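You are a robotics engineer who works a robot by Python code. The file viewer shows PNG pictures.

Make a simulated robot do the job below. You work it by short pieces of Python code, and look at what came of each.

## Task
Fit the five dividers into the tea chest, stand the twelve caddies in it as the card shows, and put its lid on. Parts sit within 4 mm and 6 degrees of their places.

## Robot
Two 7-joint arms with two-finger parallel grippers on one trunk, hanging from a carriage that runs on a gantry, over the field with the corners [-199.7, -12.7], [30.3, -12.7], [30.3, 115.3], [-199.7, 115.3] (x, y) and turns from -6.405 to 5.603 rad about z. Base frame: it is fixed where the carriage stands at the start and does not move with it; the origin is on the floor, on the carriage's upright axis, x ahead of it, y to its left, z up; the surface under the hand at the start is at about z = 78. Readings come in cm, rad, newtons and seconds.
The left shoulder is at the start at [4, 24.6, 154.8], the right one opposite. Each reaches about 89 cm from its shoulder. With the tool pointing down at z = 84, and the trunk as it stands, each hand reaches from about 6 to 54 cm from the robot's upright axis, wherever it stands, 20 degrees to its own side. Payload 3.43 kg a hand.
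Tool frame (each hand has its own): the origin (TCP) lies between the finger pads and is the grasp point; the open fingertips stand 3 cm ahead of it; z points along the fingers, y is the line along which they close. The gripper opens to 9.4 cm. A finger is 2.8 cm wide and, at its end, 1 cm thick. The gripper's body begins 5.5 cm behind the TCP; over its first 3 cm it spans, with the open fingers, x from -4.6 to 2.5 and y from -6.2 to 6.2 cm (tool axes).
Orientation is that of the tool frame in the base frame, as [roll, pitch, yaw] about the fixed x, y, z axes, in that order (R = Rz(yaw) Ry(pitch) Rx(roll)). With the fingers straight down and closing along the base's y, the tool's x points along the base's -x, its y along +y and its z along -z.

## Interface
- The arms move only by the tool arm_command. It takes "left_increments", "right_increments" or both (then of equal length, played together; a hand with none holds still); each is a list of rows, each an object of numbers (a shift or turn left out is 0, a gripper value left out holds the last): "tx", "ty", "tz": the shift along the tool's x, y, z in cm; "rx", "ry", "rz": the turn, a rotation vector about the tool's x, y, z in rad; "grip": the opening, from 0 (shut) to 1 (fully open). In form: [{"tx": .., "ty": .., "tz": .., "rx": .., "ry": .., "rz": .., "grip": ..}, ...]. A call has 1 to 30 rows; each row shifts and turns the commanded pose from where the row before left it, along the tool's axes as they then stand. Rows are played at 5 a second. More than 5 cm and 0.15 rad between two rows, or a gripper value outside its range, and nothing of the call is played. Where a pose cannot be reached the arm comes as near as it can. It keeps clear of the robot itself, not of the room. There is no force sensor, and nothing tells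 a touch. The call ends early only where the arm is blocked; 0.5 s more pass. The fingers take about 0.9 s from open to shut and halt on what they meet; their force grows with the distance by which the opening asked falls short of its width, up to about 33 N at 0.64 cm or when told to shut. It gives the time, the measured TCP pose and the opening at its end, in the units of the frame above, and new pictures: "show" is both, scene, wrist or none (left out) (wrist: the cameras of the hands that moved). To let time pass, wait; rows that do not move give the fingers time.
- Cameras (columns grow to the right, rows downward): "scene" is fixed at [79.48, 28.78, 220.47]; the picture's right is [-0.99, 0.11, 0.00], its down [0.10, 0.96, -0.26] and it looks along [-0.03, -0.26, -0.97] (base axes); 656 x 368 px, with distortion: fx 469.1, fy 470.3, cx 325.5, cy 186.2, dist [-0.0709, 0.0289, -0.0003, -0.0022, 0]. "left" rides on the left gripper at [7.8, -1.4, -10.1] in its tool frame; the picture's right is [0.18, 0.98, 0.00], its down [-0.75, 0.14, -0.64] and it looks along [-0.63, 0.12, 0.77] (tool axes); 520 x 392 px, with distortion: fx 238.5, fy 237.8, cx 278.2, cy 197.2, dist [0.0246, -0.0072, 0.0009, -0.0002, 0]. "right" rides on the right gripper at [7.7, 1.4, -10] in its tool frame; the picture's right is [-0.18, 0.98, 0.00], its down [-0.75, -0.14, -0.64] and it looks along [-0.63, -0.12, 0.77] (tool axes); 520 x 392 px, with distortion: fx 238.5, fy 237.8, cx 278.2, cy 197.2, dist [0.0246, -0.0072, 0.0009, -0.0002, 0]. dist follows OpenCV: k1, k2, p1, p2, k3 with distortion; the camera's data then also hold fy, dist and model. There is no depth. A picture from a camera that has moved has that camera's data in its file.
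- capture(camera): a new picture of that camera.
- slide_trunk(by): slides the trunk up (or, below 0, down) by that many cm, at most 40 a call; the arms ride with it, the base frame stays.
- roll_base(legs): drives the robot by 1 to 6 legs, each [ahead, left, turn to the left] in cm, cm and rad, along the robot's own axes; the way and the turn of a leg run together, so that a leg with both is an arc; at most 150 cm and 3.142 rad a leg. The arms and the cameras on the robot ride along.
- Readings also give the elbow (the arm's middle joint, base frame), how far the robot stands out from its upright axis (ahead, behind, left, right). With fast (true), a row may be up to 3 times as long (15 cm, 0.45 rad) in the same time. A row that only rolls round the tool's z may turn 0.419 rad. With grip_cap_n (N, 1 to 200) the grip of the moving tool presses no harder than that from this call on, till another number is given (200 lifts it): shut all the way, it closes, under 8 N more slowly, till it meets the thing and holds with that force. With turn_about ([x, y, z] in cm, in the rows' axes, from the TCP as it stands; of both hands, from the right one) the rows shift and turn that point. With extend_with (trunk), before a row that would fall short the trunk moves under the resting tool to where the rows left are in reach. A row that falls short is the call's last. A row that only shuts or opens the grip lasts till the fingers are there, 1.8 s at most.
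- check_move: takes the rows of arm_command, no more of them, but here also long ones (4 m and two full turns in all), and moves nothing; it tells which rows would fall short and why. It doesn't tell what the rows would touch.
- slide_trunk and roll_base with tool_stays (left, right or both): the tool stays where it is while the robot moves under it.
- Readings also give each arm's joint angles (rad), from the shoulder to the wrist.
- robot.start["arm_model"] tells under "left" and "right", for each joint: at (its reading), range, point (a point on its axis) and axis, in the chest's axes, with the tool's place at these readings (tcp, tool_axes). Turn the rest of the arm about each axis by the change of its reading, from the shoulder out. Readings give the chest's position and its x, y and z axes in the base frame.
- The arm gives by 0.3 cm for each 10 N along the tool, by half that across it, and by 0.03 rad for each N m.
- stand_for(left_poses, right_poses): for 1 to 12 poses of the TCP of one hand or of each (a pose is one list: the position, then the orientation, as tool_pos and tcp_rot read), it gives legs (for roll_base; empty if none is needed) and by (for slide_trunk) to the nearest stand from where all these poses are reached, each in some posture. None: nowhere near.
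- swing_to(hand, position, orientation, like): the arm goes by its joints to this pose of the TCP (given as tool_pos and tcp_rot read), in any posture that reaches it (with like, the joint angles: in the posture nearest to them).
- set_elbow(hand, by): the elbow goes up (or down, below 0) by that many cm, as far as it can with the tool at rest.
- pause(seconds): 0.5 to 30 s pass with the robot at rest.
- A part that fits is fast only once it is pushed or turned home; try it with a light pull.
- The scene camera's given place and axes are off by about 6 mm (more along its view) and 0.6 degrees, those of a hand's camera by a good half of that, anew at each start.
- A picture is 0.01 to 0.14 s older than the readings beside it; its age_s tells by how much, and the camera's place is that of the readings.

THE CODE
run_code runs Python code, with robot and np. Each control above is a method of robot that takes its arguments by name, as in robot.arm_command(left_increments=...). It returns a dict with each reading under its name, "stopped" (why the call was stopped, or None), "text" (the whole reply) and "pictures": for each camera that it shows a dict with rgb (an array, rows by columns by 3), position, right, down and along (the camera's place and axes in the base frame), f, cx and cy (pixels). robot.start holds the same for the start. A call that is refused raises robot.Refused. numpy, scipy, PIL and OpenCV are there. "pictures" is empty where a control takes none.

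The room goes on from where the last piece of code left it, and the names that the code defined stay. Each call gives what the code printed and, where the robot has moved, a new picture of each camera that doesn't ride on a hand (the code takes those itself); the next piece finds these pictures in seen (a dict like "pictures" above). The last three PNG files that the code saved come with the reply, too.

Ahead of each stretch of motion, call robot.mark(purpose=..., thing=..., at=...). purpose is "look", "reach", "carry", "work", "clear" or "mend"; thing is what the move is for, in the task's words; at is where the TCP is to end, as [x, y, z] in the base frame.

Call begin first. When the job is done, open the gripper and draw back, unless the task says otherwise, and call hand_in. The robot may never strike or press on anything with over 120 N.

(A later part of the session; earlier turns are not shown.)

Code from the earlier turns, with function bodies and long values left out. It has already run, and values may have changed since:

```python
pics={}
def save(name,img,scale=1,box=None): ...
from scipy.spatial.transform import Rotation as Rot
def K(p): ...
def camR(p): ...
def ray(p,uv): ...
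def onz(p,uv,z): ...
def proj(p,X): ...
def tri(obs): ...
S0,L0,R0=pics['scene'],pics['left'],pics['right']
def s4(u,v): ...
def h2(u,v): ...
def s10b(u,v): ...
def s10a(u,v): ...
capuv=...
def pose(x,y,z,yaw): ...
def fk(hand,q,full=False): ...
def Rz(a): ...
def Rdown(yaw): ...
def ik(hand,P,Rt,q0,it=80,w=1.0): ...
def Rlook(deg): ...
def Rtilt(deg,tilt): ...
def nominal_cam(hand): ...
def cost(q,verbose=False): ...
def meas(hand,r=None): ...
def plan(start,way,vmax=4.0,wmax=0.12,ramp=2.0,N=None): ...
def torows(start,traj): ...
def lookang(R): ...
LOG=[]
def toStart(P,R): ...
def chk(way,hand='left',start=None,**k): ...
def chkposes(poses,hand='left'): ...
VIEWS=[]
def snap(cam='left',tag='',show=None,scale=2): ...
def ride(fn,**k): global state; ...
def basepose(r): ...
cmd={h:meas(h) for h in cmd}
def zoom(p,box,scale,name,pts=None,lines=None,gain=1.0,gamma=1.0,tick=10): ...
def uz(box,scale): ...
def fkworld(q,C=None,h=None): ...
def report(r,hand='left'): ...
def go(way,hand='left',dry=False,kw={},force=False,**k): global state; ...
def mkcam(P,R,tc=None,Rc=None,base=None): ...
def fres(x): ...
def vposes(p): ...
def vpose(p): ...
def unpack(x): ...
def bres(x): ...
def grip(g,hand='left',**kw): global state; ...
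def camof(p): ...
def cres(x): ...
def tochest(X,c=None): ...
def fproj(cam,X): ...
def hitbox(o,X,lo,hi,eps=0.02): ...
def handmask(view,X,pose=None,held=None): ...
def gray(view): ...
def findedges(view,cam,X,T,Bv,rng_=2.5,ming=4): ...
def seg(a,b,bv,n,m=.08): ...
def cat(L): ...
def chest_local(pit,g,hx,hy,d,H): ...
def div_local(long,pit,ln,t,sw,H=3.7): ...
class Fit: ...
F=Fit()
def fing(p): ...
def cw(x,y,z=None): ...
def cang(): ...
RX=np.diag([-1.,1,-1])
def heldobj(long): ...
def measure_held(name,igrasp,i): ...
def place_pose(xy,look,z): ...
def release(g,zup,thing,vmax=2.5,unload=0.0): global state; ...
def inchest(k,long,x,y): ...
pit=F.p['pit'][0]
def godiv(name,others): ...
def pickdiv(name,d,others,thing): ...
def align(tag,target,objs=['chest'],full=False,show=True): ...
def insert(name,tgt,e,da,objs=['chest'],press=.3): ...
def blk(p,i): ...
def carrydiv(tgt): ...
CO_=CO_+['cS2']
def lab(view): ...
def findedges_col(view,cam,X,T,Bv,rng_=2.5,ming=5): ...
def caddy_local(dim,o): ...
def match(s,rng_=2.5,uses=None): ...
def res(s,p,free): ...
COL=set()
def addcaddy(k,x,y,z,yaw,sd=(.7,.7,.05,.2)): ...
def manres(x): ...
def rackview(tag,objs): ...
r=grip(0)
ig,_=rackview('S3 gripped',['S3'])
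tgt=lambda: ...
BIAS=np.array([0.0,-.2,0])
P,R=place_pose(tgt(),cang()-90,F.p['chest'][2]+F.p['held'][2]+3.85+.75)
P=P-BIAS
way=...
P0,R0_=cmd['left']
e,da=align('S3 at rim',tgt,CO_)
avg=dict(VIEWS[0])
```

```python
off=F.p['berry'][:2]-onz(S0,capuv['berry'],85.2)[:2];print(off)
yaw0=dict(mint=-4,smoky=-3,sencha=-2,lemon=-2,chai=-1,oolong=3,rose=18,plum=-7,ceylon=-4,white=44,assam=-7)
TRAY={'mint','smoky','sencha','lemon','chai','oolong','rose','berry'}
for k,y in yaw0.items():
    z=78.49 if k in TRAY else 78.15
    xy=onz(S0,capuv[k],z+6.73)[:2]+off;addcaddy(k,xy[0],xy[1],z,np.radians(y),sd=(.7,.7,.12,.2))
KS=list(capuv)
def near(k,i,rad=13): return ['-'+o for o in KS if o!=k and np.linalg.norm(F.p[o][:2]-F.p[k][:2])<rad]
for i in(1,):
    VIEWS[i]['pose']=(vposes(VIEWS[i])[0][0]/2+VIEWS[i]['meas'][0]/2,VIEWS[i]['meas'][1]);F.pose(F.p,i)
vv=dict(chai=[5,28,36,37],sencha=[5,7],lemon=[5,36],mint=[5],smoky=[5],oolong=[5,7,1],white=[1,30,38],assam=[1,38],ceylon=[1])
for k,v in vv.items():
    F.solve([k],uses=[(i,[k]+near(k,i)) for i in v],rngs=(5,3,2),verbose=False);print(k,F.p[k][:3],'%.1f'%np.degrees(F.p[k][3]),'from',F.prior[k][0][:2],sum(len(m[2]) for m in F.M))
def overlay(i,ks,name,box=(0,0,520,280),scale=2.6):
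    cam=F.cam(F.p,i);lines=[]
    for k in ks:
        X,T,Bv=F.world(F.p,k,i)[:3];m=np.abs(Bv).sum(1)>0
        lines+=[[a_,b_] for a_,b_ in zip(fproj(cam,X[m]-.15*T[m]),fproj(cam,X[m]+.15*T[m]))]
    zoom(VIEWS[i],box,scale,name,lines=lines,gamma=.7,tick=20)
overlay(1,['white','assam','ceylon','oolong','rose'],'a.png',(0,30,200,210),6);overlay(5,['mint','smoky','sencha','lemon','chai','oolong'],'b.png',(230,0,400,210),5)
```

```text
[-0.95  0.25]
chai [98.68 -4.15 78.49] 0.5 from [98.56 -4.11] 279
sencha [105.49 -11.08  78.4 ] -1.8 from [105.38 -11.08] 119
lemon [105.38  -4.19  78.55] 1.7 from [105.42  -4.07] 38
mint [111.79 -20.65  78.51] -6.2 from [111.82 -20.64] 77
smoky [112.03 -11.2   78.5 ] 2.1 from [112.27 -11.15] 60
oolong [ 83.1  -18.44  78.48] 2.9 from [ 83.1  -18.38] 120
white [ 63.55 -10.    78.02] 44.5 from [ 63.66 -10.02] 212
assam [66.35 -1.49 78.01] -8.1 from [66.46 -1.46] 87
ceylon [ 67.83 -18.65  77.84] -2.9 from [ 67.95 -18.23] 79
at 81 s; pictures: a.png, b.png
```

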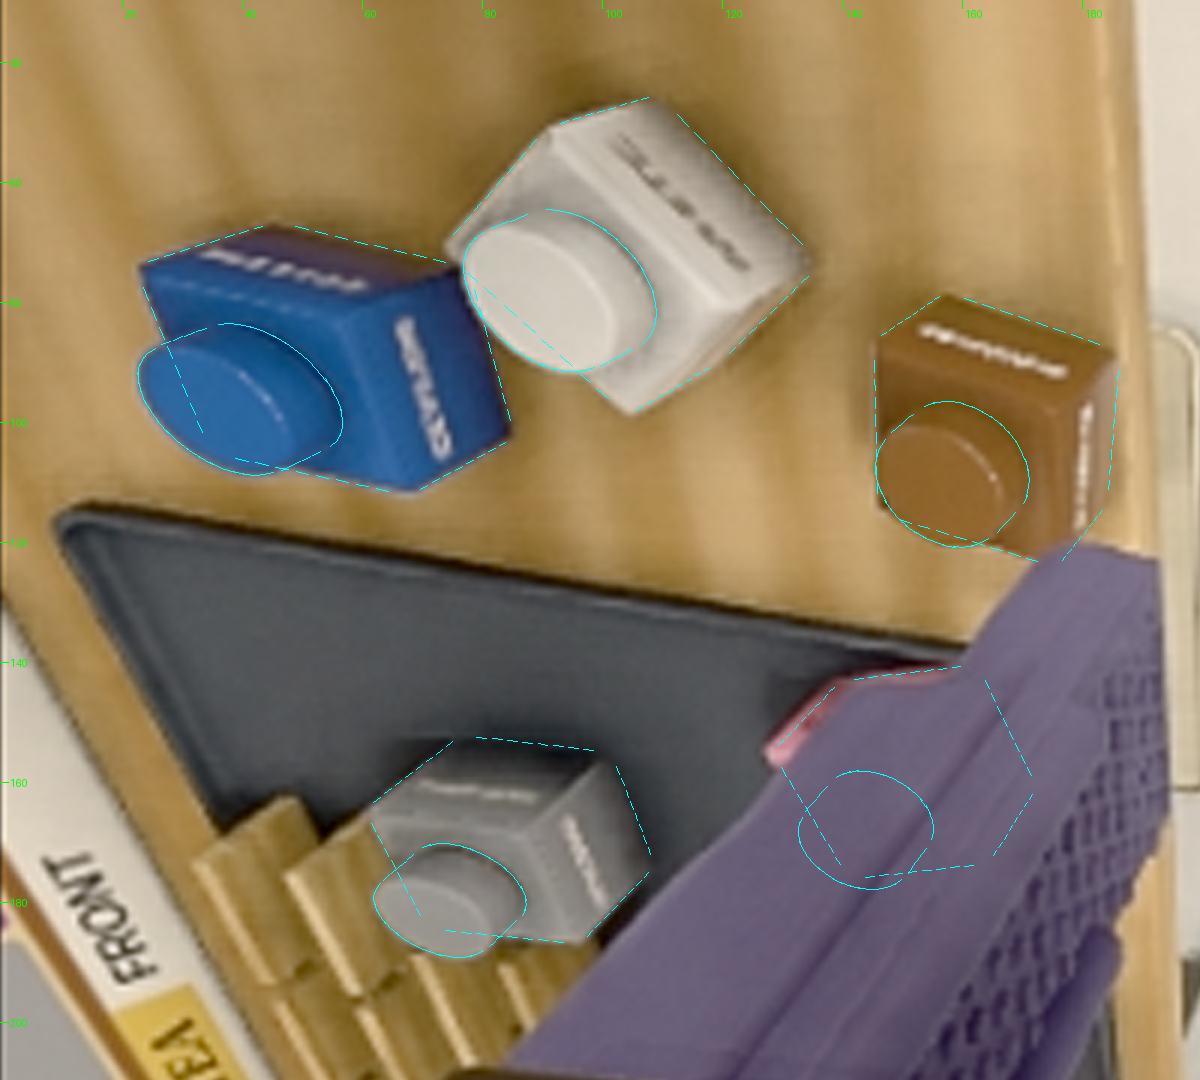

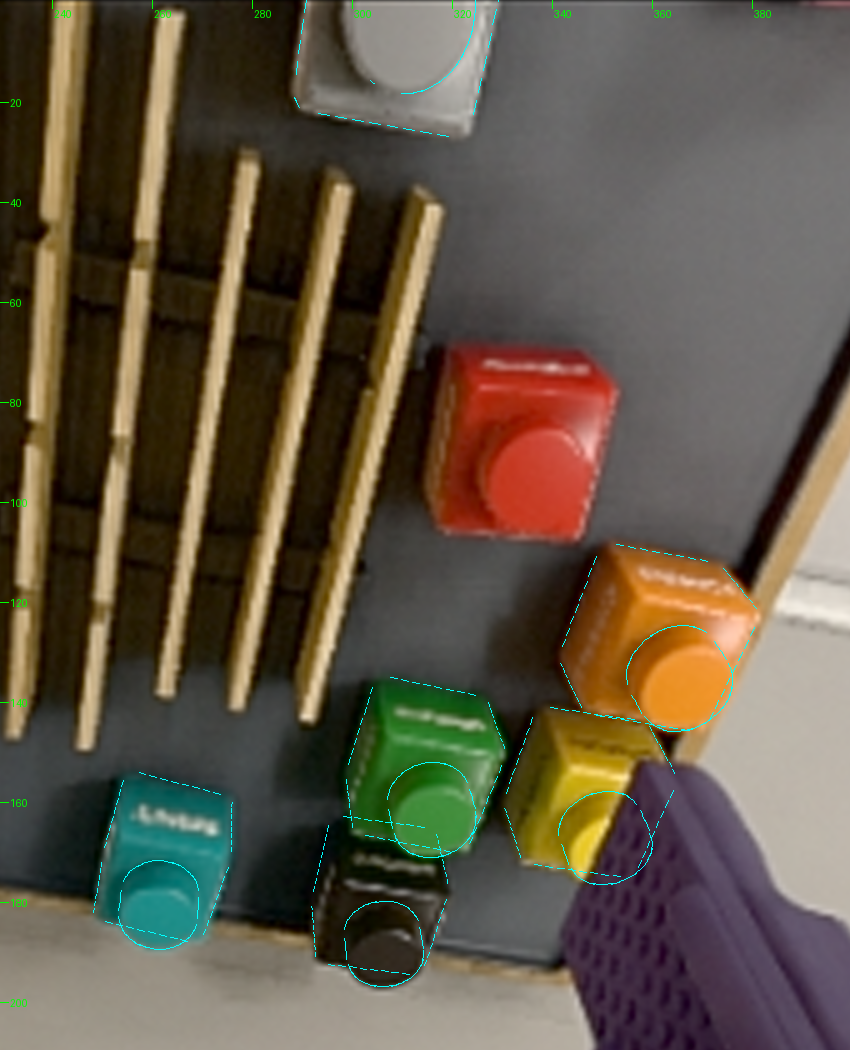

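```python
for v in VIEWS:
    if v['cam']=='left' and 'pose' not in v: v['pose']=v['vp'] if 'vp' in v else vpose(v)
print(np.array([l['r']['chest position'] for l in LOG[-40:]]).mean(0))
P,R=cmd['left'];robot.mark(purpose='clear',thing='short divider',at=[P[0],P[1],87.0])
r=grip(1.5)
Cold=np.array([l['r']['chest position'] for l in LOG[-40:]]).mean(0)
r=robot.slide_trunk(by=3.0);state=r;print(r['text'])
for hd in cmd: cmd[hd]=(cmd[hd][0]+[0,0,3.0],cmd[hd][1])
CH=[Cold+[0,0,3.0]];report(r)
inchest('cS3',False,pit,0);CO_=CO_+['cS3']
p=snap('left','after S3');i=len(VIEWS)-1;F.pose(F.p,i);F.solve(['v%d'%i]+CO_[1:],uses=[(i,CO_)],rngs=(4,2,1.5));F.show(i,'a.png',(0,0,520,280),2.6)
```

```text
[ 30.04  16.39 134.87]
t 81.6 stop None p [ 45.28 -10.85  83.72] look 298.60 err [ 0.23 -0.15 -0.01] fkerr [ 0.22 -0.12  0.08] rot [ 0.02  0.31 -0.23] fkrot [-0.1   0.21 -0.19] open 1.53 q [-0.27  0.14 -0.49  1.99  0.01 -1.69  0.83] chest [30.09, 16.37, 134.88]
t: 82.7
left_tool_pos: [45.31, -10.76, 86.78]
left_tcp_rot: [-3.137, -0.003, 2.07]
left_opening: 1.53
left_joint angles: [-0.264, 0.148, -0.499, 1.993, 0.028, -1.689, 0.817]
left_elbow: [57.56, 23.44, 104.5]
right_tool_pos: [6.64, -13.29, 98.12]
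right_tcp_rot: [-3.139, 0.001, 1.133]
right_opening: 9.4
right_joint angles: [-0.494, 0.052, 0.058, 2.445, 0.185, -1.962, 0.414]
right_elbow: [2.42, 20.86, 106.41]
trunk travel left (down, up): [-61.1, 17.0]
robot x, y, heading: [29.91, 16.29, -1.4]
stands out: [34.6, 15.9, 35.0, 34.1]
chest position: [30.08, 16.42, 137.78]
chest axes: [[0.1731, -0.9849, 0.0], [0.9849, 0.1731, 0.0], [0.0, 0.0, 1.0]]
t 82.7 stop None p [ 45.31 -10.76  86.78] look 298.60 err [ 0.26 -0.06  0.05] fkerr [ 0.22 -0.12  0.1 ] rot [ 0.02  0.31 -0.23] fkrot [-0.06  0.22 -0.17] open 1.53 q [-0.26  0.15 -0.5   1.99  0.03 -1.69  0.82] chest [30.08, 16.42, 137.78]
view 42 left after S3
n 312 med|r| 0.33
  v42 [-0.0941, -0.0315, -0.0536, -0.0012, -0.0003, 0.0004] sd 
  cL1 [0.0037, 2.7017, 0.0939, 0.0008] sd [0.011, 0.01, 0.02, 0.001]
  cL2 [-0.0042, -2.7753, 0.0876, 0.0015] sd [0.016, 0.021, 0.023, 0.002]
  cS1 [-5.4824, -0.0845, 0.0615, -0.0029] sd [0.035, 0.059, 0.046, 0.002]
  cS2 [-0.04, -0.0424, 0.052, -0.0011] sd [0.019, 0.06, 0.046, 0.001]
  cS3 [5.4595, 0.0, 0.0352, -0.0002] sd [0.013, 0.06, 0.05, 0.002]
at 83 s; pictures: scene, a.png
```

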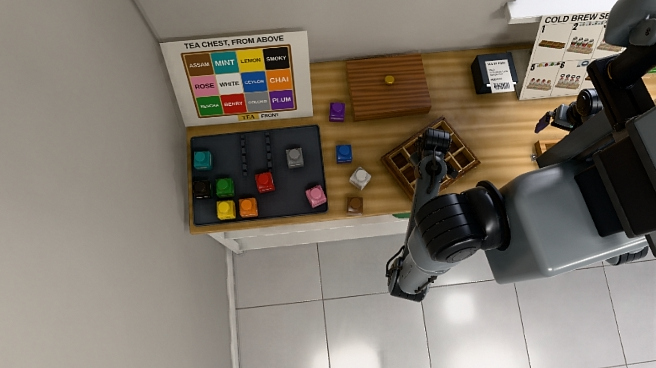

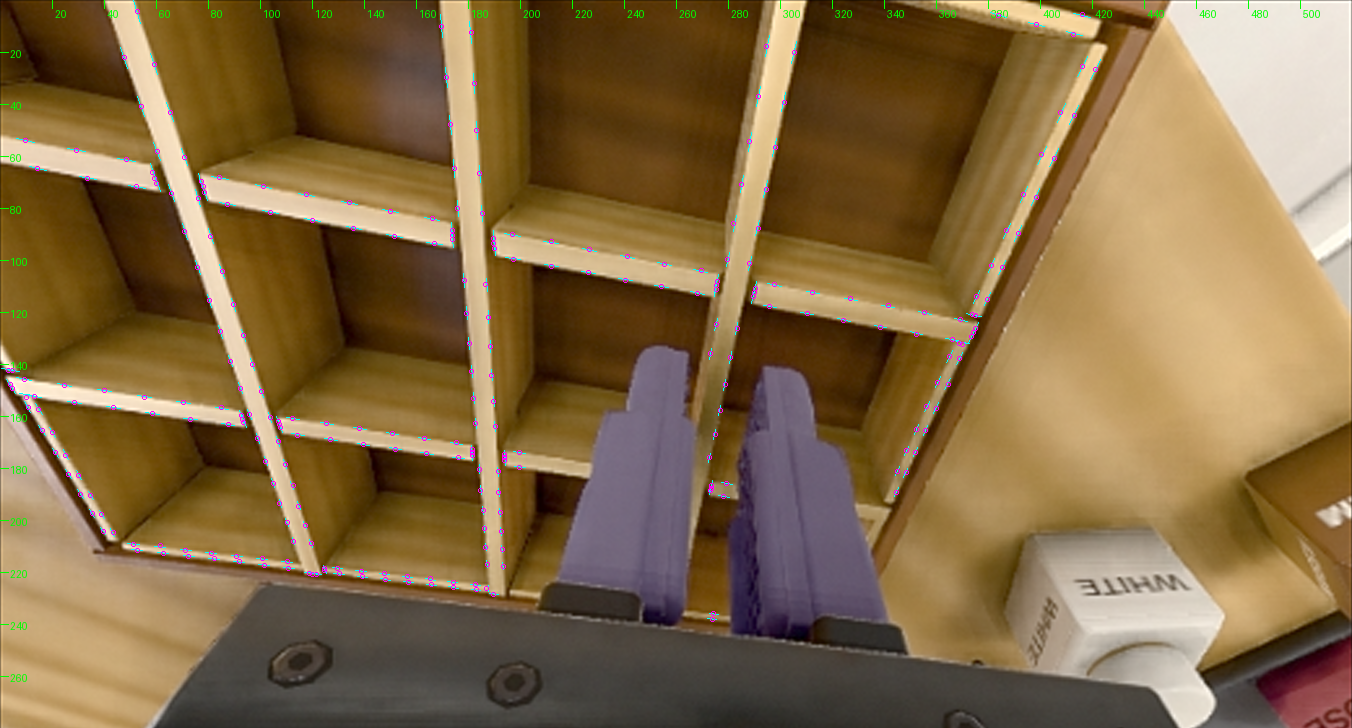

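```python
LEFT=set(KS);PLACED=[]
def gocaddy(k,look0,zc=90.8,op=5.2,via=[]):
    p=F.p[k];yaw=np.degrees(p[3]);look=yaw+90*np.round((look0-yaw)/90);R=Rlook(look)
    zg=p[2]+F.p['kdim'][1]+F.p['kdim'][2]+3.3
    P=np.r_[p[:2],zg+2.6];P0=cmd['left'][0]
    robot.mark(purpose='reach',thing=k+' caddy',at=[p[0],p[1],zg])
    way=[]
    if P0[2]<zc-.3: way.append(dict(p=np.r_[P0[:2],zc],R=cmd['left'][1],r=1.8,v=3))
    way+=via+[dict(p=np.r_[P[:2],zc],R=R,r=1.4,g=op),dict(p=P,v=2.5)]
    go(way,vmax=4.7)
    return seecaddy(k)
def seecaddy(k,name='b.png'):
    v=snap('left','above '+k);i=len(VIEWS)-1;F.pose(F.p,i);old=F.p[k].copy()
    F.prior[k]=(old.copy(),np.array([.5,.5,.04,.15]))
    F.solve([k],uses=[(i,[k]+['-'+o for o in LEFT if o!=k and np.linalg.norm(F.p[o][:2]-old[:2])<13])],rngs=(9,6,3,2),verbose=False)
    print(k,F.p[k][:3],'yaw %.1f'%np.degrees(F.p[k][3]),'moved',F.p[k][:3]-old[:3],'%.1f'%np.degrees(F.p[k][3]-old[3]),'n',len(F.M[0][2]),'med',np.median(np.abs(F.res(F.p,[]))).round(2))
    F.show(i,name,(170,40,390,250),4);return i
F.p['plum'][2]=78.02;F.p['rose'][2]=78.49
for k in('white','assam','ceylon'): F.p[k][2]=78.02
for k in TRAY: F.p[k][2]=78.49
F.p['ceylon'][:2]=[67.88,-18.45]
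i=gocaddy('plum',0)
```

```text
t 85.6 stop None p [ 68.47 -32.6   88.83] look 353.03 err [0.07 0.04 0.  ] fkerr [-0.03  0.07  0.03] rot [0.05 0.17 0.03] fkrot [0.18 0.14 0.03] open 5.19 q [ 0.37  0.04  0.02  1.3   0.3  -1.68  0.95] chest [30.08, 16.42, 137.78]
view 43 left above plum
plum [ 68.19 -32.85  77.97] yaw -9.2 moved [-0.21 -0.21 -0.05] -2.2 n 80 med 0.46
at 86 s; pictures: scene, b.png
```

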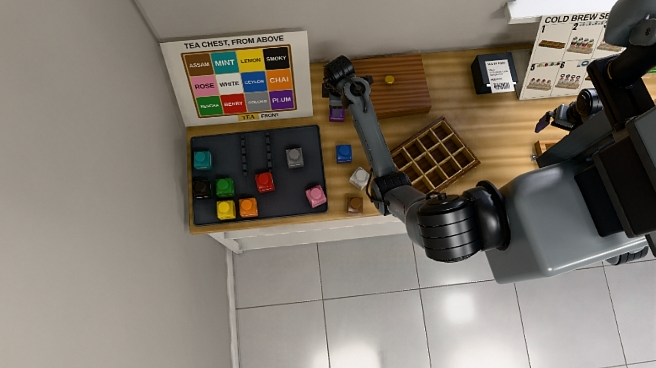

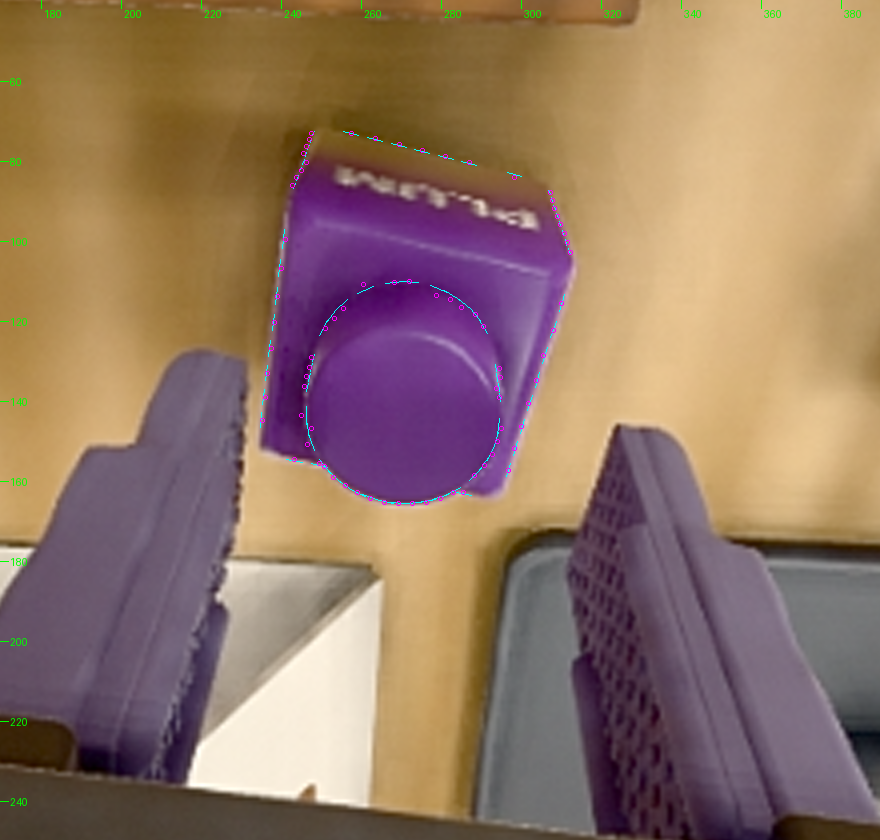

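```python
COL.add('hk')
def hkobj(p,i):
    P,R=F.pose(p,i);h=p['hk'];Ro=R@Rot.from_rotvec([h[4],h[5],0]).as_matrix()@Rot.from_rotvec([0,0,h[3]]).as_matrix()@RX;c=P+R@h[:3]
    return (*caddy_local(p['kdim'],(F.cam(p,i)['position']-c)@Ro),c,Ro)
F.objs['hk']=hkobj
def grabcaddy(k):
    p=F.p[k];yaw=np.degrees(p[3]);l0=lookang(cmd['left'][1]);look=yaw+90*np.round((l0-yaw)/90)
    zg=p[2]+F.p['kdim'][1]+F.p['kdim'][2]+3.3;d=F.pose(F.p,len(VIEWS)-1)[0]-cmd['left'][0];d[2]=0
    P=np.r_[p[:2],zg]-.6*d
    go([dict(p=P+[0,0,1.5],R=Rlook(look),r=.5),dict(p=P)],vmax=1.3,ramp=1.2);r=grip(0)
    assert 2.7<r['left_opening']<3.4
    v=snap('left',k+' gripped');i=len(VIEWS)-1;Pv,Rv=F.pose(F.p,i);h=Rv.T@(p[:3]-Pv)
    F.add('hk',[h[0],0,h[2],0,0,0],[.25,.1,.05,.05,.008,.008])
    F.solve(['hk'],uses=[(i,['hk'])],rngs=(6,3,2),verbose=False);h=F.p['hk']
    print('in hand',h[:3],'yaw/tilts deg',np.degrees(h[3:]),'n',len(F.M[0][2]),'med',np.median(np.abs(F.res(F.p,[]))).round(2));F.show(i,'c.png',(170,40,390,250),4);LEFT.discard(k)
grabcaddy('plum')
```

```text
t 86.6 stop None p [ 68.24 -33.08  86.18] look 350.68 err [ 0.1  -0.18 -0.  ] fkerr [ 0.05 -0.14  0.05] rot [ 0.17  0.15 -0.14] fkrot [ 0.2   0.05 -0.02] open 5.19 q [ 0.38  0.02  0.04  1.21  0.27 -1.59  0.92] chest [30.08, 16.41, 137.78]
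t 87.6 stop None p [ 68.14 -33.01  86.2 ] look 350.68 err [ 0.   -0.11  0.02] fkerr [ 0.11 -0.11  0.09] rot [ 0.06  0.16 -0.14] fkrot [ 0.08  0.07 -0.03] open 3.07 q [ 0.38  0.02  0.04  1.21  0.27 -1.59  0.92] chest [30.08, 16.42, 137.78]
view 44 left plum gripped
in hand [-0.02 -0.03  8.17] yaw/tilts deg [-0.04  0.2  -0.19] n 42 med 0.23
at 88 s; pictures: scene, c.png
```

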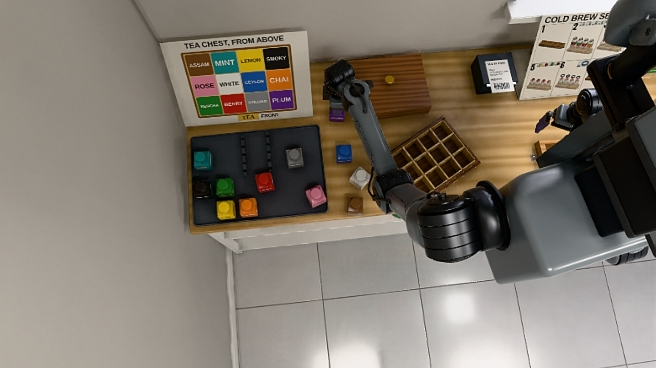

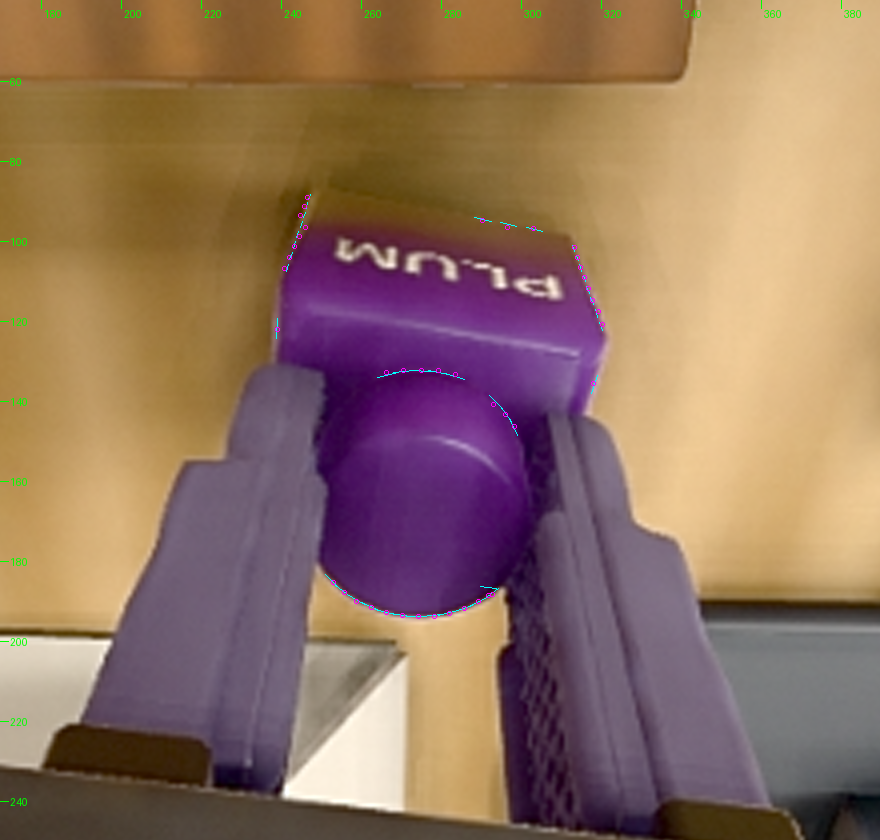

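```python
CELL=dict(assam=(0,0),mint=(1,0),lemon=(2,0),smoky=(3,0),rose=(0,1),white=(1,1),ceylon=(2,1),chai=(3,1),sencha=(0,2),berry=(1,2),oolong=(2,2),plum=(3,2))
def cellxy(k):
    c,r_=CELL[k];t=.235;hx,hy=F.p['cdim'][1:3]
    xs=[hx+t,F.p['cS3'][0],F.p['cS2'][0],F.p['cS1'][0],-hx-t];ys=[-hy-t,F.p['cL2'][1],F.p['cL1'][1],hy+t]
    return (xs[c]+xs[c+1])/2,(ys[r_]+ys[r_+1])/2
def segdist(a_,b_,p):
    t=np.clip((p-a_)@(b_-a_)/((b_-a_)@(b_-a_)),0,1);return np.linalg.norm(a_+t*(b_-a_)-p)
KB=np.array([0.03,-.1,0])
def carrycaddy(k,look0,via=[],dry=False):
    h=F.p['hk'];look=cang()+90*np.round((look0-cang())/90);R=Rlook(look)@Rot.from_rotvec([0,0,-h[3]]).as_matrix()
    T_=cw(*cellxy(k));P=T_+[0,0,.08+.6]-R@h[:3]-KB;P0=cmd['left'][0]
    pts=[P0[:2]]+[np.array(v,float) for v in via]+[P[:2]]
    dmin=min([segdist(pts[j],pts[j+1],F.p[o][:2]) for o in list(LEFT)+PLACED for j in range(len(pts)-1)]+[99])
    zc=(86.75 if dmin<7.6 else 84.6)+h[2];rr=1.3 if dmin<7.6 else 1.0
    dnear=min([np.linalg.norm(P0[:2]-F.p[o][:2]) for o in LEFT]+[99])
    way=[dict(p=np.r_[P0[:2],zc],R=cmd['left'][1],r=2.0 if dmin<7.6 else 3,v=3.2)]+[dict(p=np.r_[v,zc],r=5) for v in via]+[dict(p=np.r_[P[:2],zc],R=R,r=rr),dict(p=P,v=1.5)]
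    print('dmin %.1f zc %.1f'%(dmin,zc))
    if dry: return go(way,vmax=4.5,dry=True)
    robot.mark(purpose='carry',thing=k+' caddy',at=[P[0],P[1],79.1+h[2]])
    go(way,vmax=4.5)
def alignk(k,tag,refit=True,show='a.png'):
    v=snap('left',k+' '+tag);i=len(VIEWS)-1;h=F.p['hk'];v['held']=[((h[0]-2.55,-2.55,3.1),(h[0]+2.55,2.55,h[2]+.15)),((-1.8,-1.8,1.2),(1.8,1.8,3.3))];F.pose(F.p,i)
    F.solve(['v%d'%i],uses=[(i,CO_+PLACED)],verbose=False,rngs=(4,2.5,1.5));M1=F.M;med=np.median(np.abs(F.res(F.p,[]))).round(2)
    if refit: F.solve(['hk'],uses=[(i,['hk']+['-'+o for o in CO_+PLACED])],verbose=False,rngs=(3,2));F.M=M1+F.M
    if show: F.show(i,show,(0,0,520,280),2.6)
    Pv,Rv=F.pose(F.p,i);h=F.p['hk'];_,_,_,_,c,Ro=F.world(F.p,'hk',i);Rc=Rz(F.p['chest'][3])
    e=Rc.T@(c-cw(*cellxy(k)));da=(np.degrees(np.arctan2(Ro[1,0],Ro[0,0]))-cang()+45)%90-45
    print('n',sum(len(m[2]) for m in M1),'med',med,'dv',F.p['v%d'%i][:3],'pose-cmd',Pv-cmd['left'][0],'| base in chest axes',np.round(e,2).tolist(),'yaw err %.2f'%da,'tilt',np.degrees(Ro[:2,2]),'hk',h[:3],np.degrees(h[3:]))
    return Rc@np.r_[e[:2],0],da,e[2]
carrycaddy('plum',-61)
e,da,dz=alignk('plum','hover')
```

```text
dmin 12.6 zc 92.8
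t 90.8 stop None p [ 30.67 -12.85  91.81] look 298.72 err [ 0.16 -0.3   0.1 ] fkerr [ 0.12 -0.23  0.14] rot [ 0.26  0.25 -0.01] fkrot [ 0.19  0.16 -0.11] open 3.07 q [ 0.    0.02 -0.89  1.86  0.07 -1.85  1.15] chest [30.09, 16.42, 137.76]
view 45 left plum hover
n 284 med 0.36 dv [-0.08 -0.03  0.01] pose-cmd [ 0.05 -0.29  0.03] | base in chest axes [-0.04, -0.11, 0.74] yaw err 0.96 tilt [ 0.03 -0.35] hk [0.01 0.01 8.14] [-1.04 -0.16  0.05]
at 91 s; pictures: scene, a.png
```

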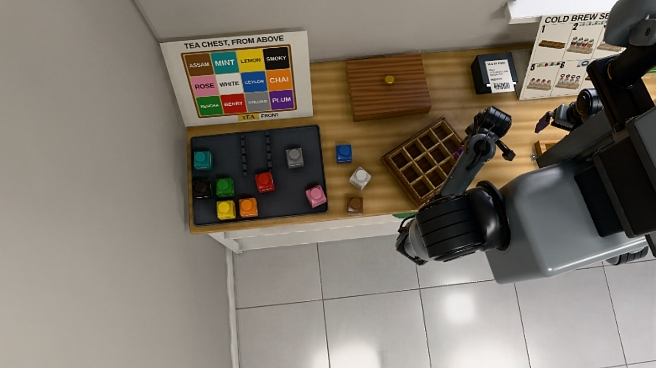

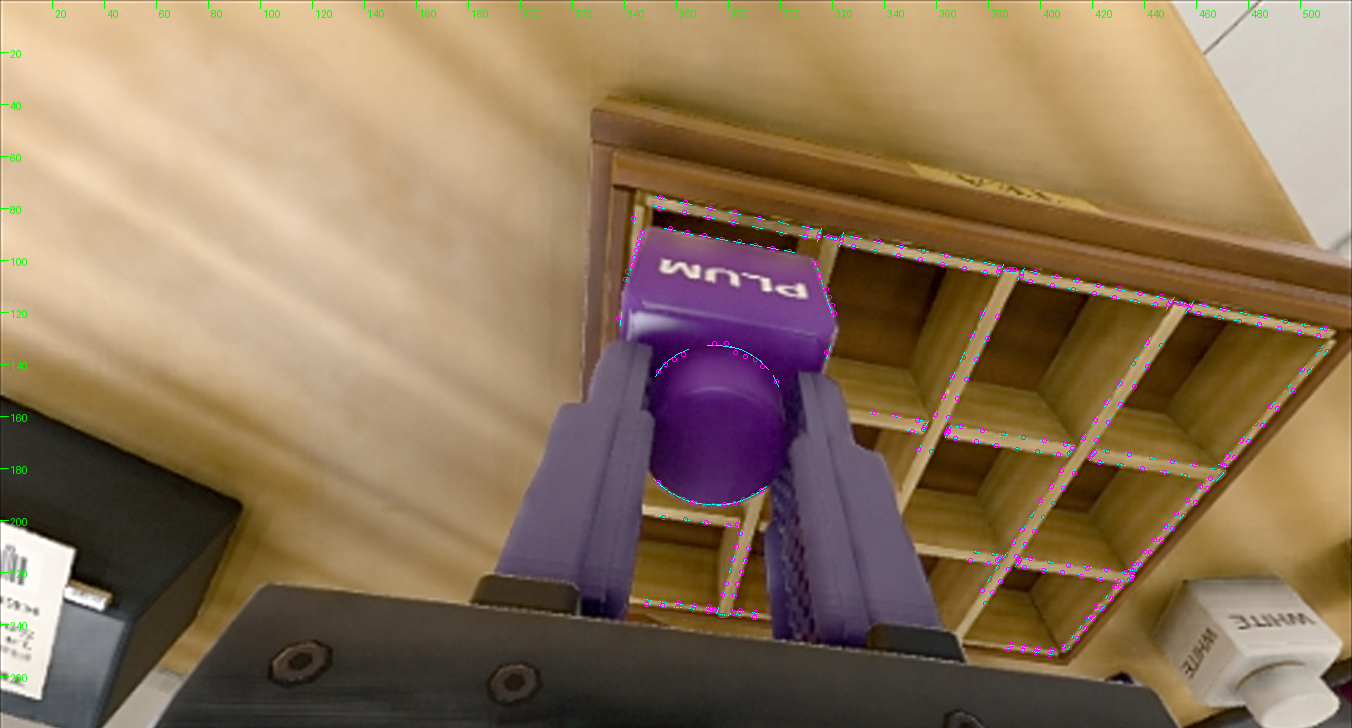

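```python
ZF=-3.80
def insertk(k,e,da,dz,gain=.85):
    P0,R0_=cmd['left'];P1=P0-e*gain;R1=Rz(-np.radians(da))@R0_
    z1=P0[2]-dz-.5
    go([dict(p=P1+[0,0,-min(.25,max(dz-.3,.02))],R=R1,r=.1,v=.3),dict(p=np.r_[P1[:2],z1])],vmax=.55,ramp=1)
    h0=F.p['hk'].copy();e,da,dz=alignk(k,'entered')
    if dz>-.25 or np.abs(F.p['hk'][:3]-h0[:3]).max()>.15: print('STOP');return False,e,da,dz
    return seatk(k,e,da,dz)
def seatk(k,e,da,dz):
    P1=cmd['left'][0]-e*.6;zs=cmd['left'][0][2]-dz+ZF
    go([dict(p=np.r_[P1[:2],P1[2]-.8],v=1.1,r=0),dict(p=np.r_[P1[:2],zs+.4],v=1.3,r=0),dict(p=np.r_[P1[:2],zs-.12],v=.5)],ramp=1)
    e,da,dz=alignk(k,'seated',refit=False)
    return dz<ZF+.2,e,da,dz
ok,e,da,dz=insertk('plum',e,da,dz);print(ok)
```

```text
t 91.8 stop None p [ 30.7  -12.45  90.5 ] look 297.91 err [ 0.21 -0.    0.03] fkerr [ 0.08 -0.03  0.12] rot [0.03 0.31 0.15] fkrot [0.21 0.22 0.08] open 3.07 q [-0.01  0.03 -0.89  1.84  0.06 -1.81  1.14] chest [30.08, 16.41, 137.76]
view 46 left plum entered
n 248 med 0.38 dv [-0.05 -0.16  0.08] pose-cmd [ 0.11 -0.19  0.11] | base in chest axes [0.08, 0.05, -0.45] yaw err 0.20 tilt [ 0.37 -0.45] hk [ 0.02 -0.    8.17] [-1.07  0.05  0.35]
t 93.1 stop None p [ 30.59 -12.54  87.21] look 297.34 err [ 0.13 -0.05  0.21] fkerr [ 0.13 -0.03  0.3 ] rot [ 0.06  0.13 -0.43] fkrot [-0.01  0.23 -0.38] open 3.07 q [-0.02  0.03 -0.89  1.76  0.06 -1.72  1.13] chest [30.08, 16.41, 137.76]
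view 47 left plum seated
n 210 med 0.56 dv [ 0.04 -0.1  -0.04] pose-cmd [ 0.19 -0.12  0.18] | base in chest axes [0.13, 0.02, -3.85] yaw err -0.13 tilt [ 0.31 -0.24] hk [ 0.02 -0.    8.17] [-1.07  0.05  0.35]
True
at 93 s; pictures: scene, a.png
```

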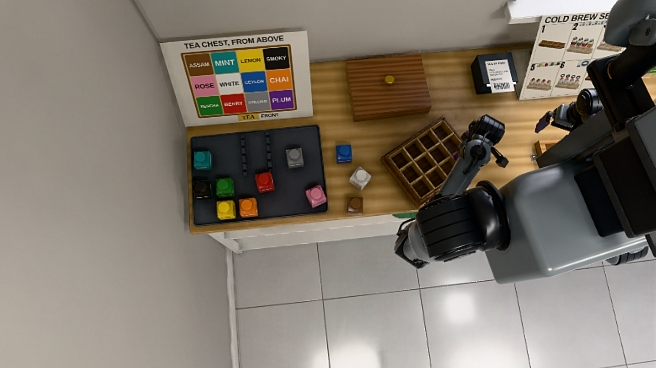

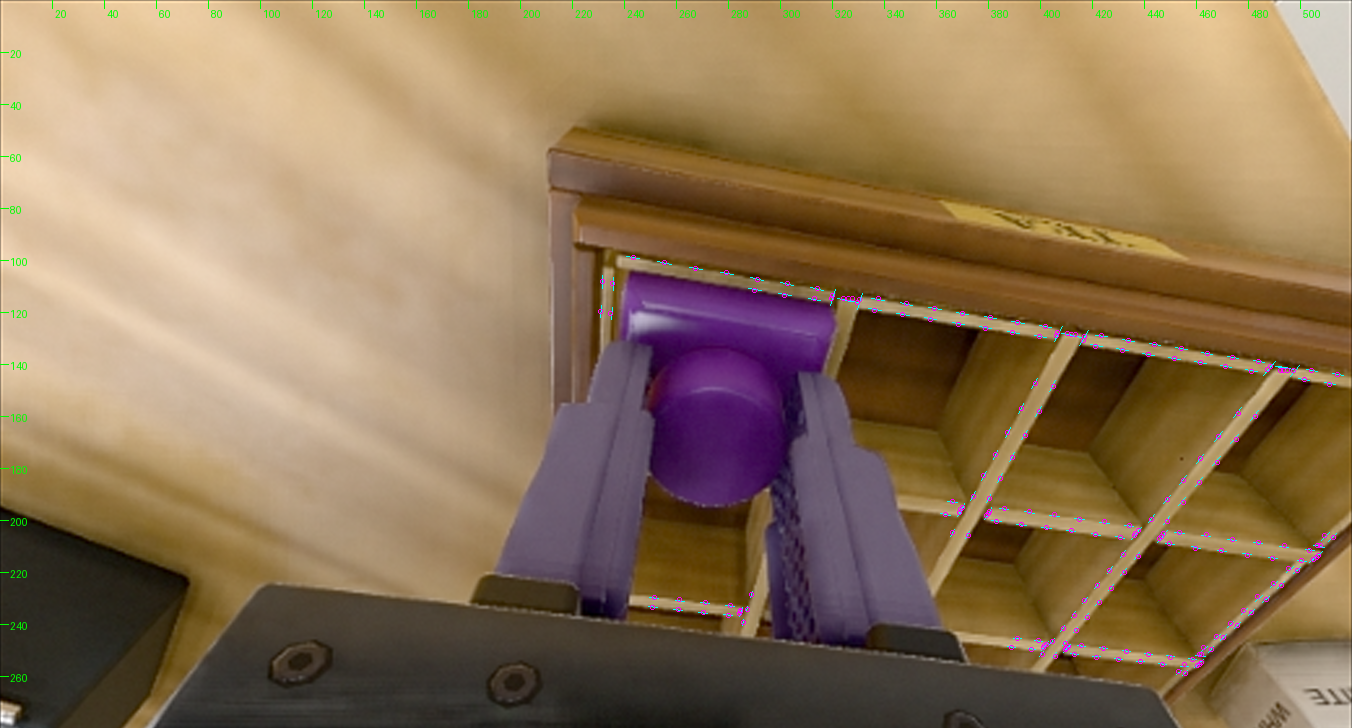

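```python
def letgo(k):
    release(4.4,90.4,k+' caddy',unload=.08)
    c=cw(*cellxy(k));F.p[k]=np.r_[c[:2],F.p['chest'][2]-3.84,F.p['chest'][3]];F.prior[k]=(F.p[k].copy(),np.array([.12,.12,.15,.03]))
    v=snap('left',k+' placed');i=len(VIEWS)-1;F.pose(F.p,i)
    F.solve(['v%d'%i],uses=[(i,CO_+PLACED+['-'+k])],verbose=False,rngs=(4,2.5,1.5));M1=F.M
    F.solve([k],uses=[(i,[k]+['-'+o for o in CO_+PLACED])],verbose=False,rngs=(3,2));F.M+=M1;PLACED.append(k)
    e=Rz(F.p['chest'][3]).T@(F.p[k][:3]-c);print('PLACED',k,'in chest axes',e,'yaw %.1f'%np.degrees(F.p[k][3]-F.p['chest'][3]),'dv',F.p['v%d'%i][:3]);F.show(i,'d.png',(0,0,520,280),2.0)
letgo('plum')
i=gocaddy('ceylon',0)
```

```text
t 95.4 stop None p [ 30.49 -12.5   90.45] look 297.34 err [ 0.03 -0.01  0.05] fkerr [0.04 0.1  0.16] rot [ 0.06  0.13 -0.43] fkrot [ 0.01  0.16 -0.39] open 4.39 q [-0.01  0.03 -0.9   1.84  0.07 -1.81  1.14] chest [30.08, 16.41, 137.76]
view 48 left plum placed
PLACED plum in chest axes [ 0.08  0.   -3.87] yaw -0.6 dv [-0.04 -0.09 -0.08]
t 98.1 stop None p [ 68.26 -18.41  89.06] look 356.99 err [0.38 0.04 0.23] fkerr [0.36 0.09 0.23] rot [ 0.04  0.11 -0.09] fkrot [-0.02  0.1   0.01] open 5.16 q [-0.05  0.07  0.05  1.81  0.39 -1.78  0.92] chest [30.08, 16.42, 137.76]
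view 49 left above ceylon
ceylon [ 67.7  -18.49  78.03] yaw -2.1 moved [-0.18 -0.04  0.01] 0.8 n 78 med 0.3
at 98 s; pictures: scene, d.png, b.png
```

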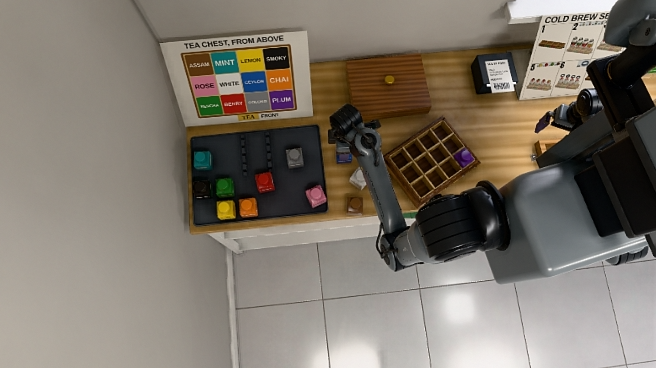

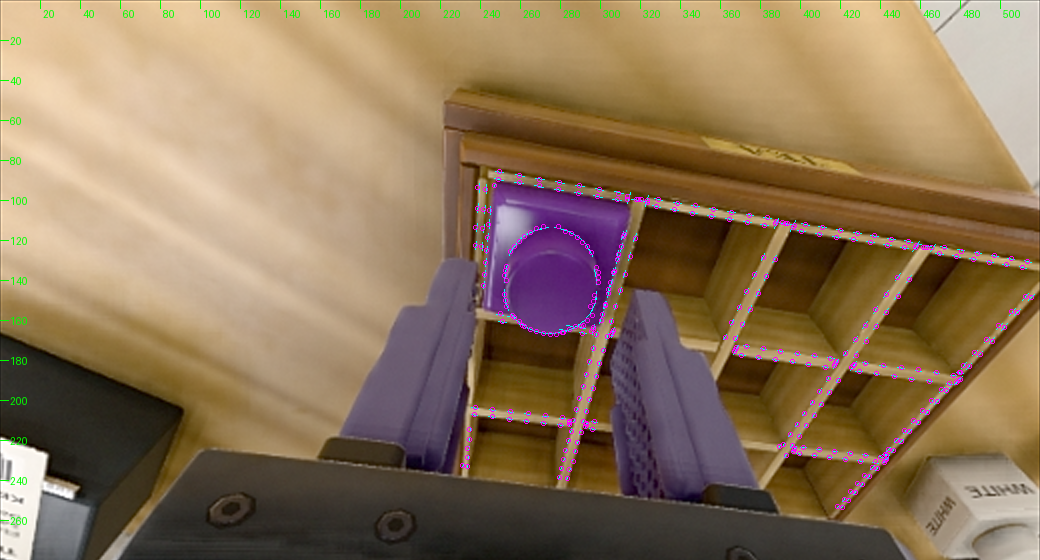

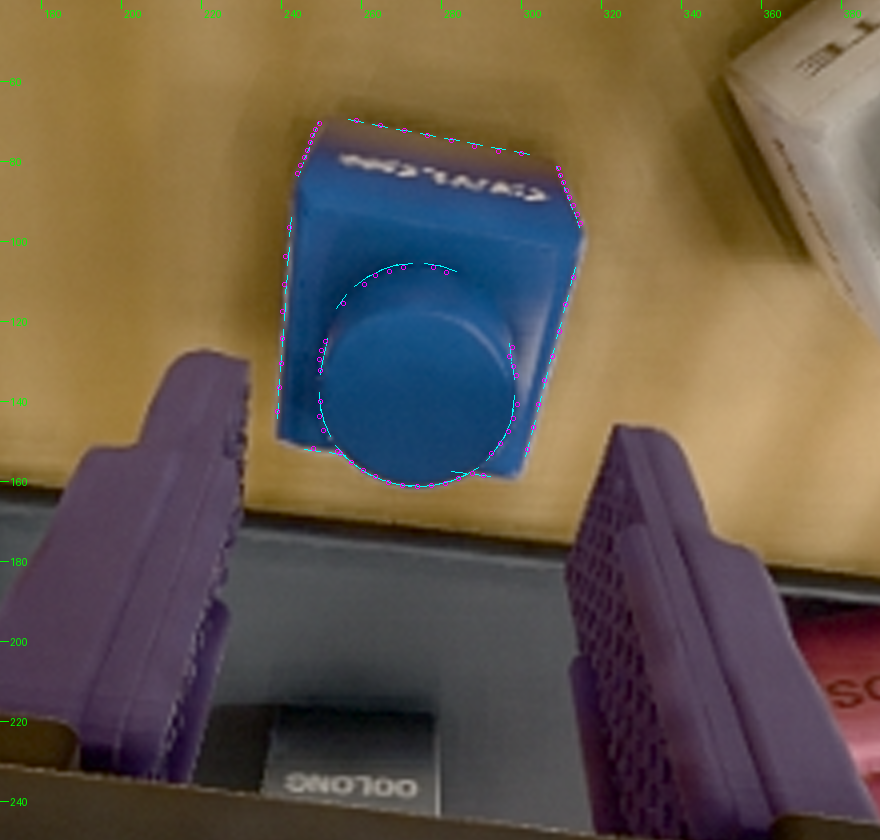

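```python
grabcaddy('ceylon')
KB=np.array([0.08,-.18,0]);carrycaddy('ceylon',-61)
e,da,dz=alignk('ceylon','hover')
```

```text
t 99.4 stop None p [ 67.67 -18.51  86.34] look 357.73 err [0.19 0.03 0.1 ] fkerr [ 0.18 -0.02  0.22] rot [-0.03  0.12 -0.18] fkrot [-0.05  0.03 -0.11] open 5.16 q [-0.05  0.05  0.05  1.74  0.39 -1.71  0.92] chest [30.08, 16.42, 137.76]
t 100.3 stop None p [ 67.65 -18.55  86.31] look 357.73 err [ 0.17 -0.01  0.07] fkerr [ 0.2  -0.02  0.14] rot [-0.03  0.12 -0.18] fkrot [-0.04 -0.   -0.05] open 3.05 q [-0.05  0.05  0.05  1.74  0.39 -1.71  0.92] chest [30.08, 16.41, 137.76]
view 50 left ceylon gripped
in hand [-0.07  0.    8.2 ] yaw/tilts deg [ 0.1  -0.2  -0.27] n 48 med 0.46
dmin 7.5 zc 95.0
t 103.8 stop None p [ 38.09 -14.54  91.83] look 298.77 err [0.24 0.09 0.08] fkerr [0.35 0.05 0.2 ] rot [ 0.21  0.22 -0.1 ] fkrot [ 0.2   0.09 -0.16] open 3.05 q [-0.06  0.07 -0.68  1.95  0.06 -1.86  0.96] chest [30.08, 16.42, 137.78]
view 51 left ceylon hover
n 336 med 0.36 dv [-0.02 -0.01  0.06] pose-cmd [0.27 0.04 0.17] | base in chest axes [0.33, 0.19, 0.84] yaw err 0.82 tilt [-0.03 -0.69] hk [-0.02  0.04  8.22] [-0.81 -0.27  0.31]
at 104 s; pictures: scene, c.png, a.png
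```

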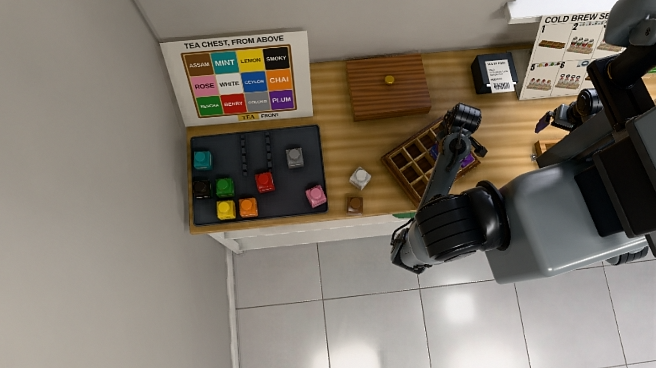

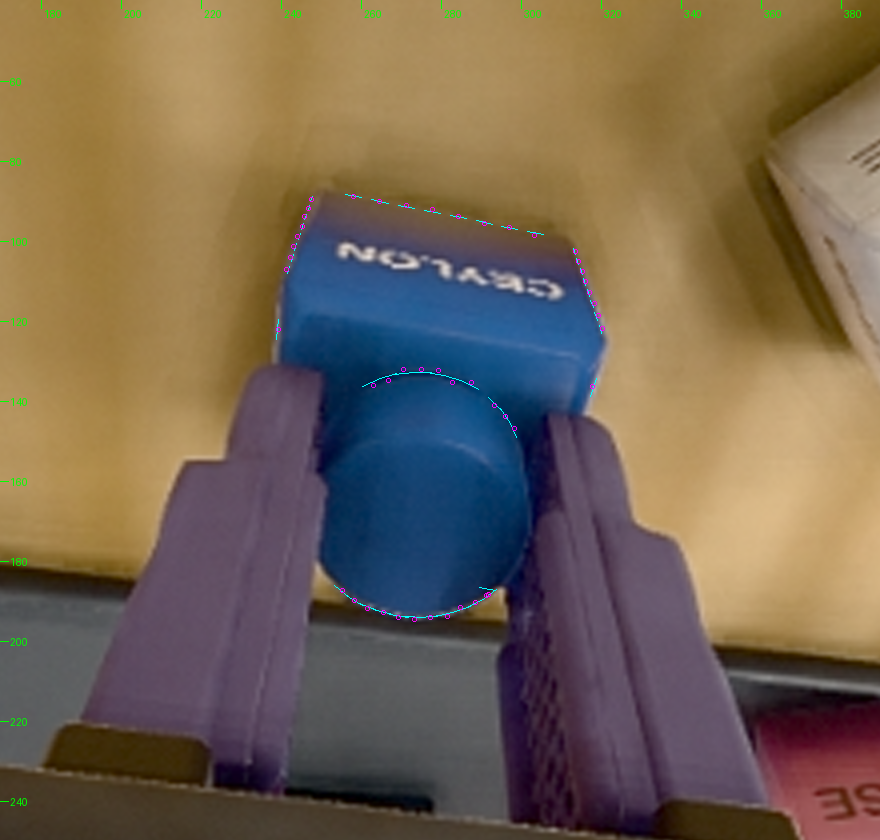

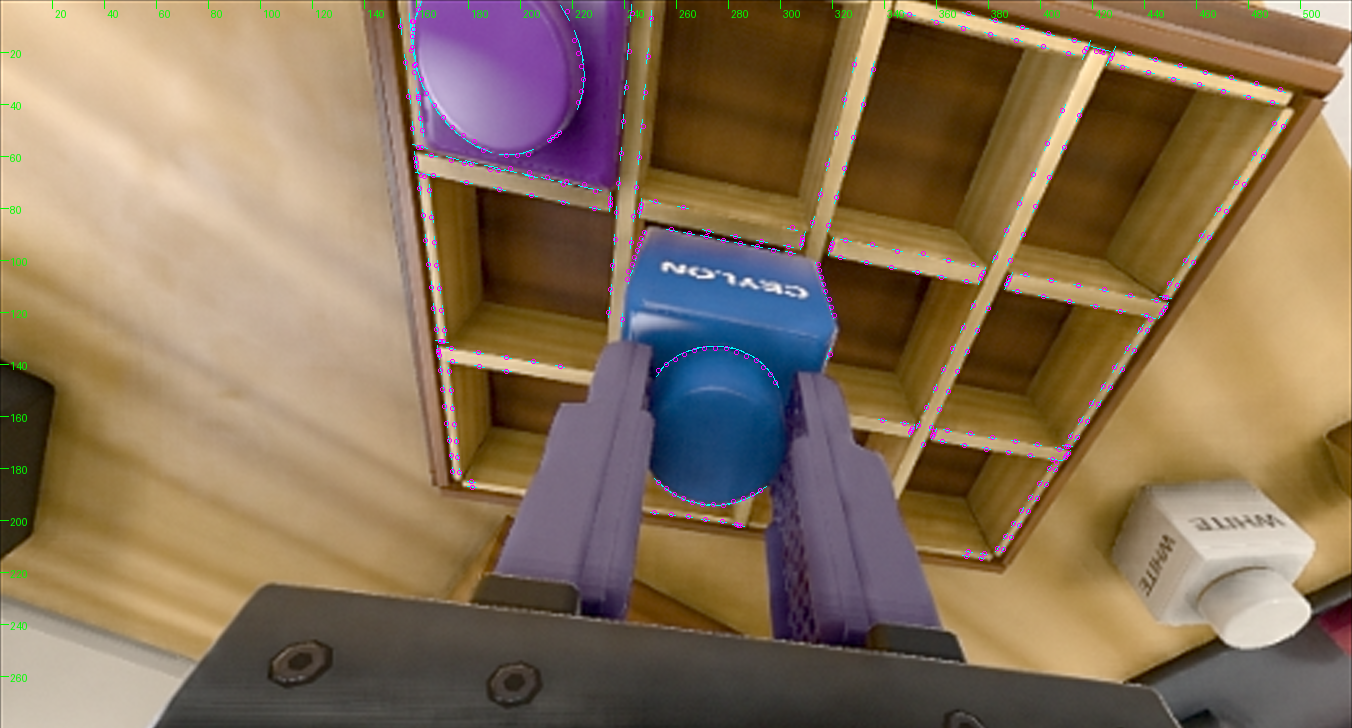

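```python
def finishk(k,e,da,dz):
    for _ in range(2):
        if np.linalg.norm(e)<.15: break
        P0,R0_=cmd['left'];dn=max(min(dz-.35,.5),.05)
        go([dict(p=P0-e*.9+[0,0,-dn],R=Rz(-np.radians(da*.8))@R0_)],vmax=.4,ramp=1)
        e,da,dz=alignk(k,'at rim')
    ok,e,da,dz=insertk(k,e,da*.8,dz,gain=.7);print('OK' if ok else 'NOT SEATED');return ok,e,da,dz
ok,e,da,dz=finishk('ceylon',e,da,dz)
```

```text
t 104.9 stop None p [ 37.93 -14.97  91.41] look 298.32 err [ 0.26 -0.05  0.16] fkerr [ 0.21 -0.08  0.21] rot [-0.41  0.27  0.1 ] fkrot [-0.36  0.17  0.02] open 3.05 q [-0.06  0.07 -0.69  1.93  0.05 -1.83  0.96] chest [30.08, 16.42, 137.78]
view 52 left ceylon at rim
n 333 med 0.36 dv [-0.09  0.   -0.05] pose-cmd [ 0.16 -0.05  0.11] | base in chest axes [-0.16, -0.08, 0.27] yaw err 0.13 tilt [ 0.07 -0.26] hk [-0.03  0.04  8.24] [-0.6  -0.28  0.43]
t 105.5 stop None p [ 38.12 -14.73  91.35] look 298.32 err [0.36 0.06 0.15] fkerr [ 0.22 -0.02  0.19] rot [-0.41  0.28  0.21] fkrot [-0.25  0.16  0.05] open 3.05 q [-0.06  0.07 -0.69  1.93  0.05 -1.83  0.96] chest [30.08, 16.42, 137.78]
view 53 left ceylon at rim
n 332 med 0.36 dv [-0.1  -0.14 -0.05] pose-cmd [ 0.17 -0.13  0.1 ] | base in chest axes [-0.05, -0.08, 0.2] yaw err 0.11 tilt [ 0.13 -0.24] hk [-0.03  0.03  8.24] [-0.6  -0.2   0.44]
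t 106.5 stop None p [ 37.8  -14.51  90.55] look 298.32 err [0.04 0.21 0.05] fkerr [ 0.17 -0.01  0.19] rot [-0.41  0.28  0.3 ] fkrot [-0.35  0.14  0.2 ] open 3.05 q [-0.07  0.07 -0.69  1.92  0.05 -1.81  0.96] chest [30.08, 16.41, 137.78]
view 54 left ceylon entered
n 330 med 0.39 dv [-0.02 -0.16 -0.06] pose-cmd [ 0.11 -0.09  0.07] | base in chest axes [-0.07, 0.11, -0.54] yaw err 0.27 tilt [ 0.75 -0.82] hk [0.02 0.02 8.25] [-0.68  0.04  1.16]
t 107.8 stop None p [ 37.95 -14.81  87.27] look 297.91 err [ 0.12 -0.05  0.15] fkerr [0.17 0.02 0.19] rot [-0.15  0.15 -0.1 ] fkrot [-0.12  0.09 -0.15] open 3.05 q [-0.08  0.07 -0.68  1.83  0.05 -1.72  0.95] chest [30.08, 16.41, 137.78]
view 55 left ceylon seated
n 304 med 0.62 dv [-0.01 -0.15 -0.02] pose-cmd [ 0.15 -0.17  0.14] | base in chest axes [-0.02, -0.04, -3.86] yaw err -0.03 tilt [ 0.71 -0.93] hk [0.02 0.02 8.25] [-0.68  0.04  1.16]
OK
at 108 s; pictures: scene, a.png
```

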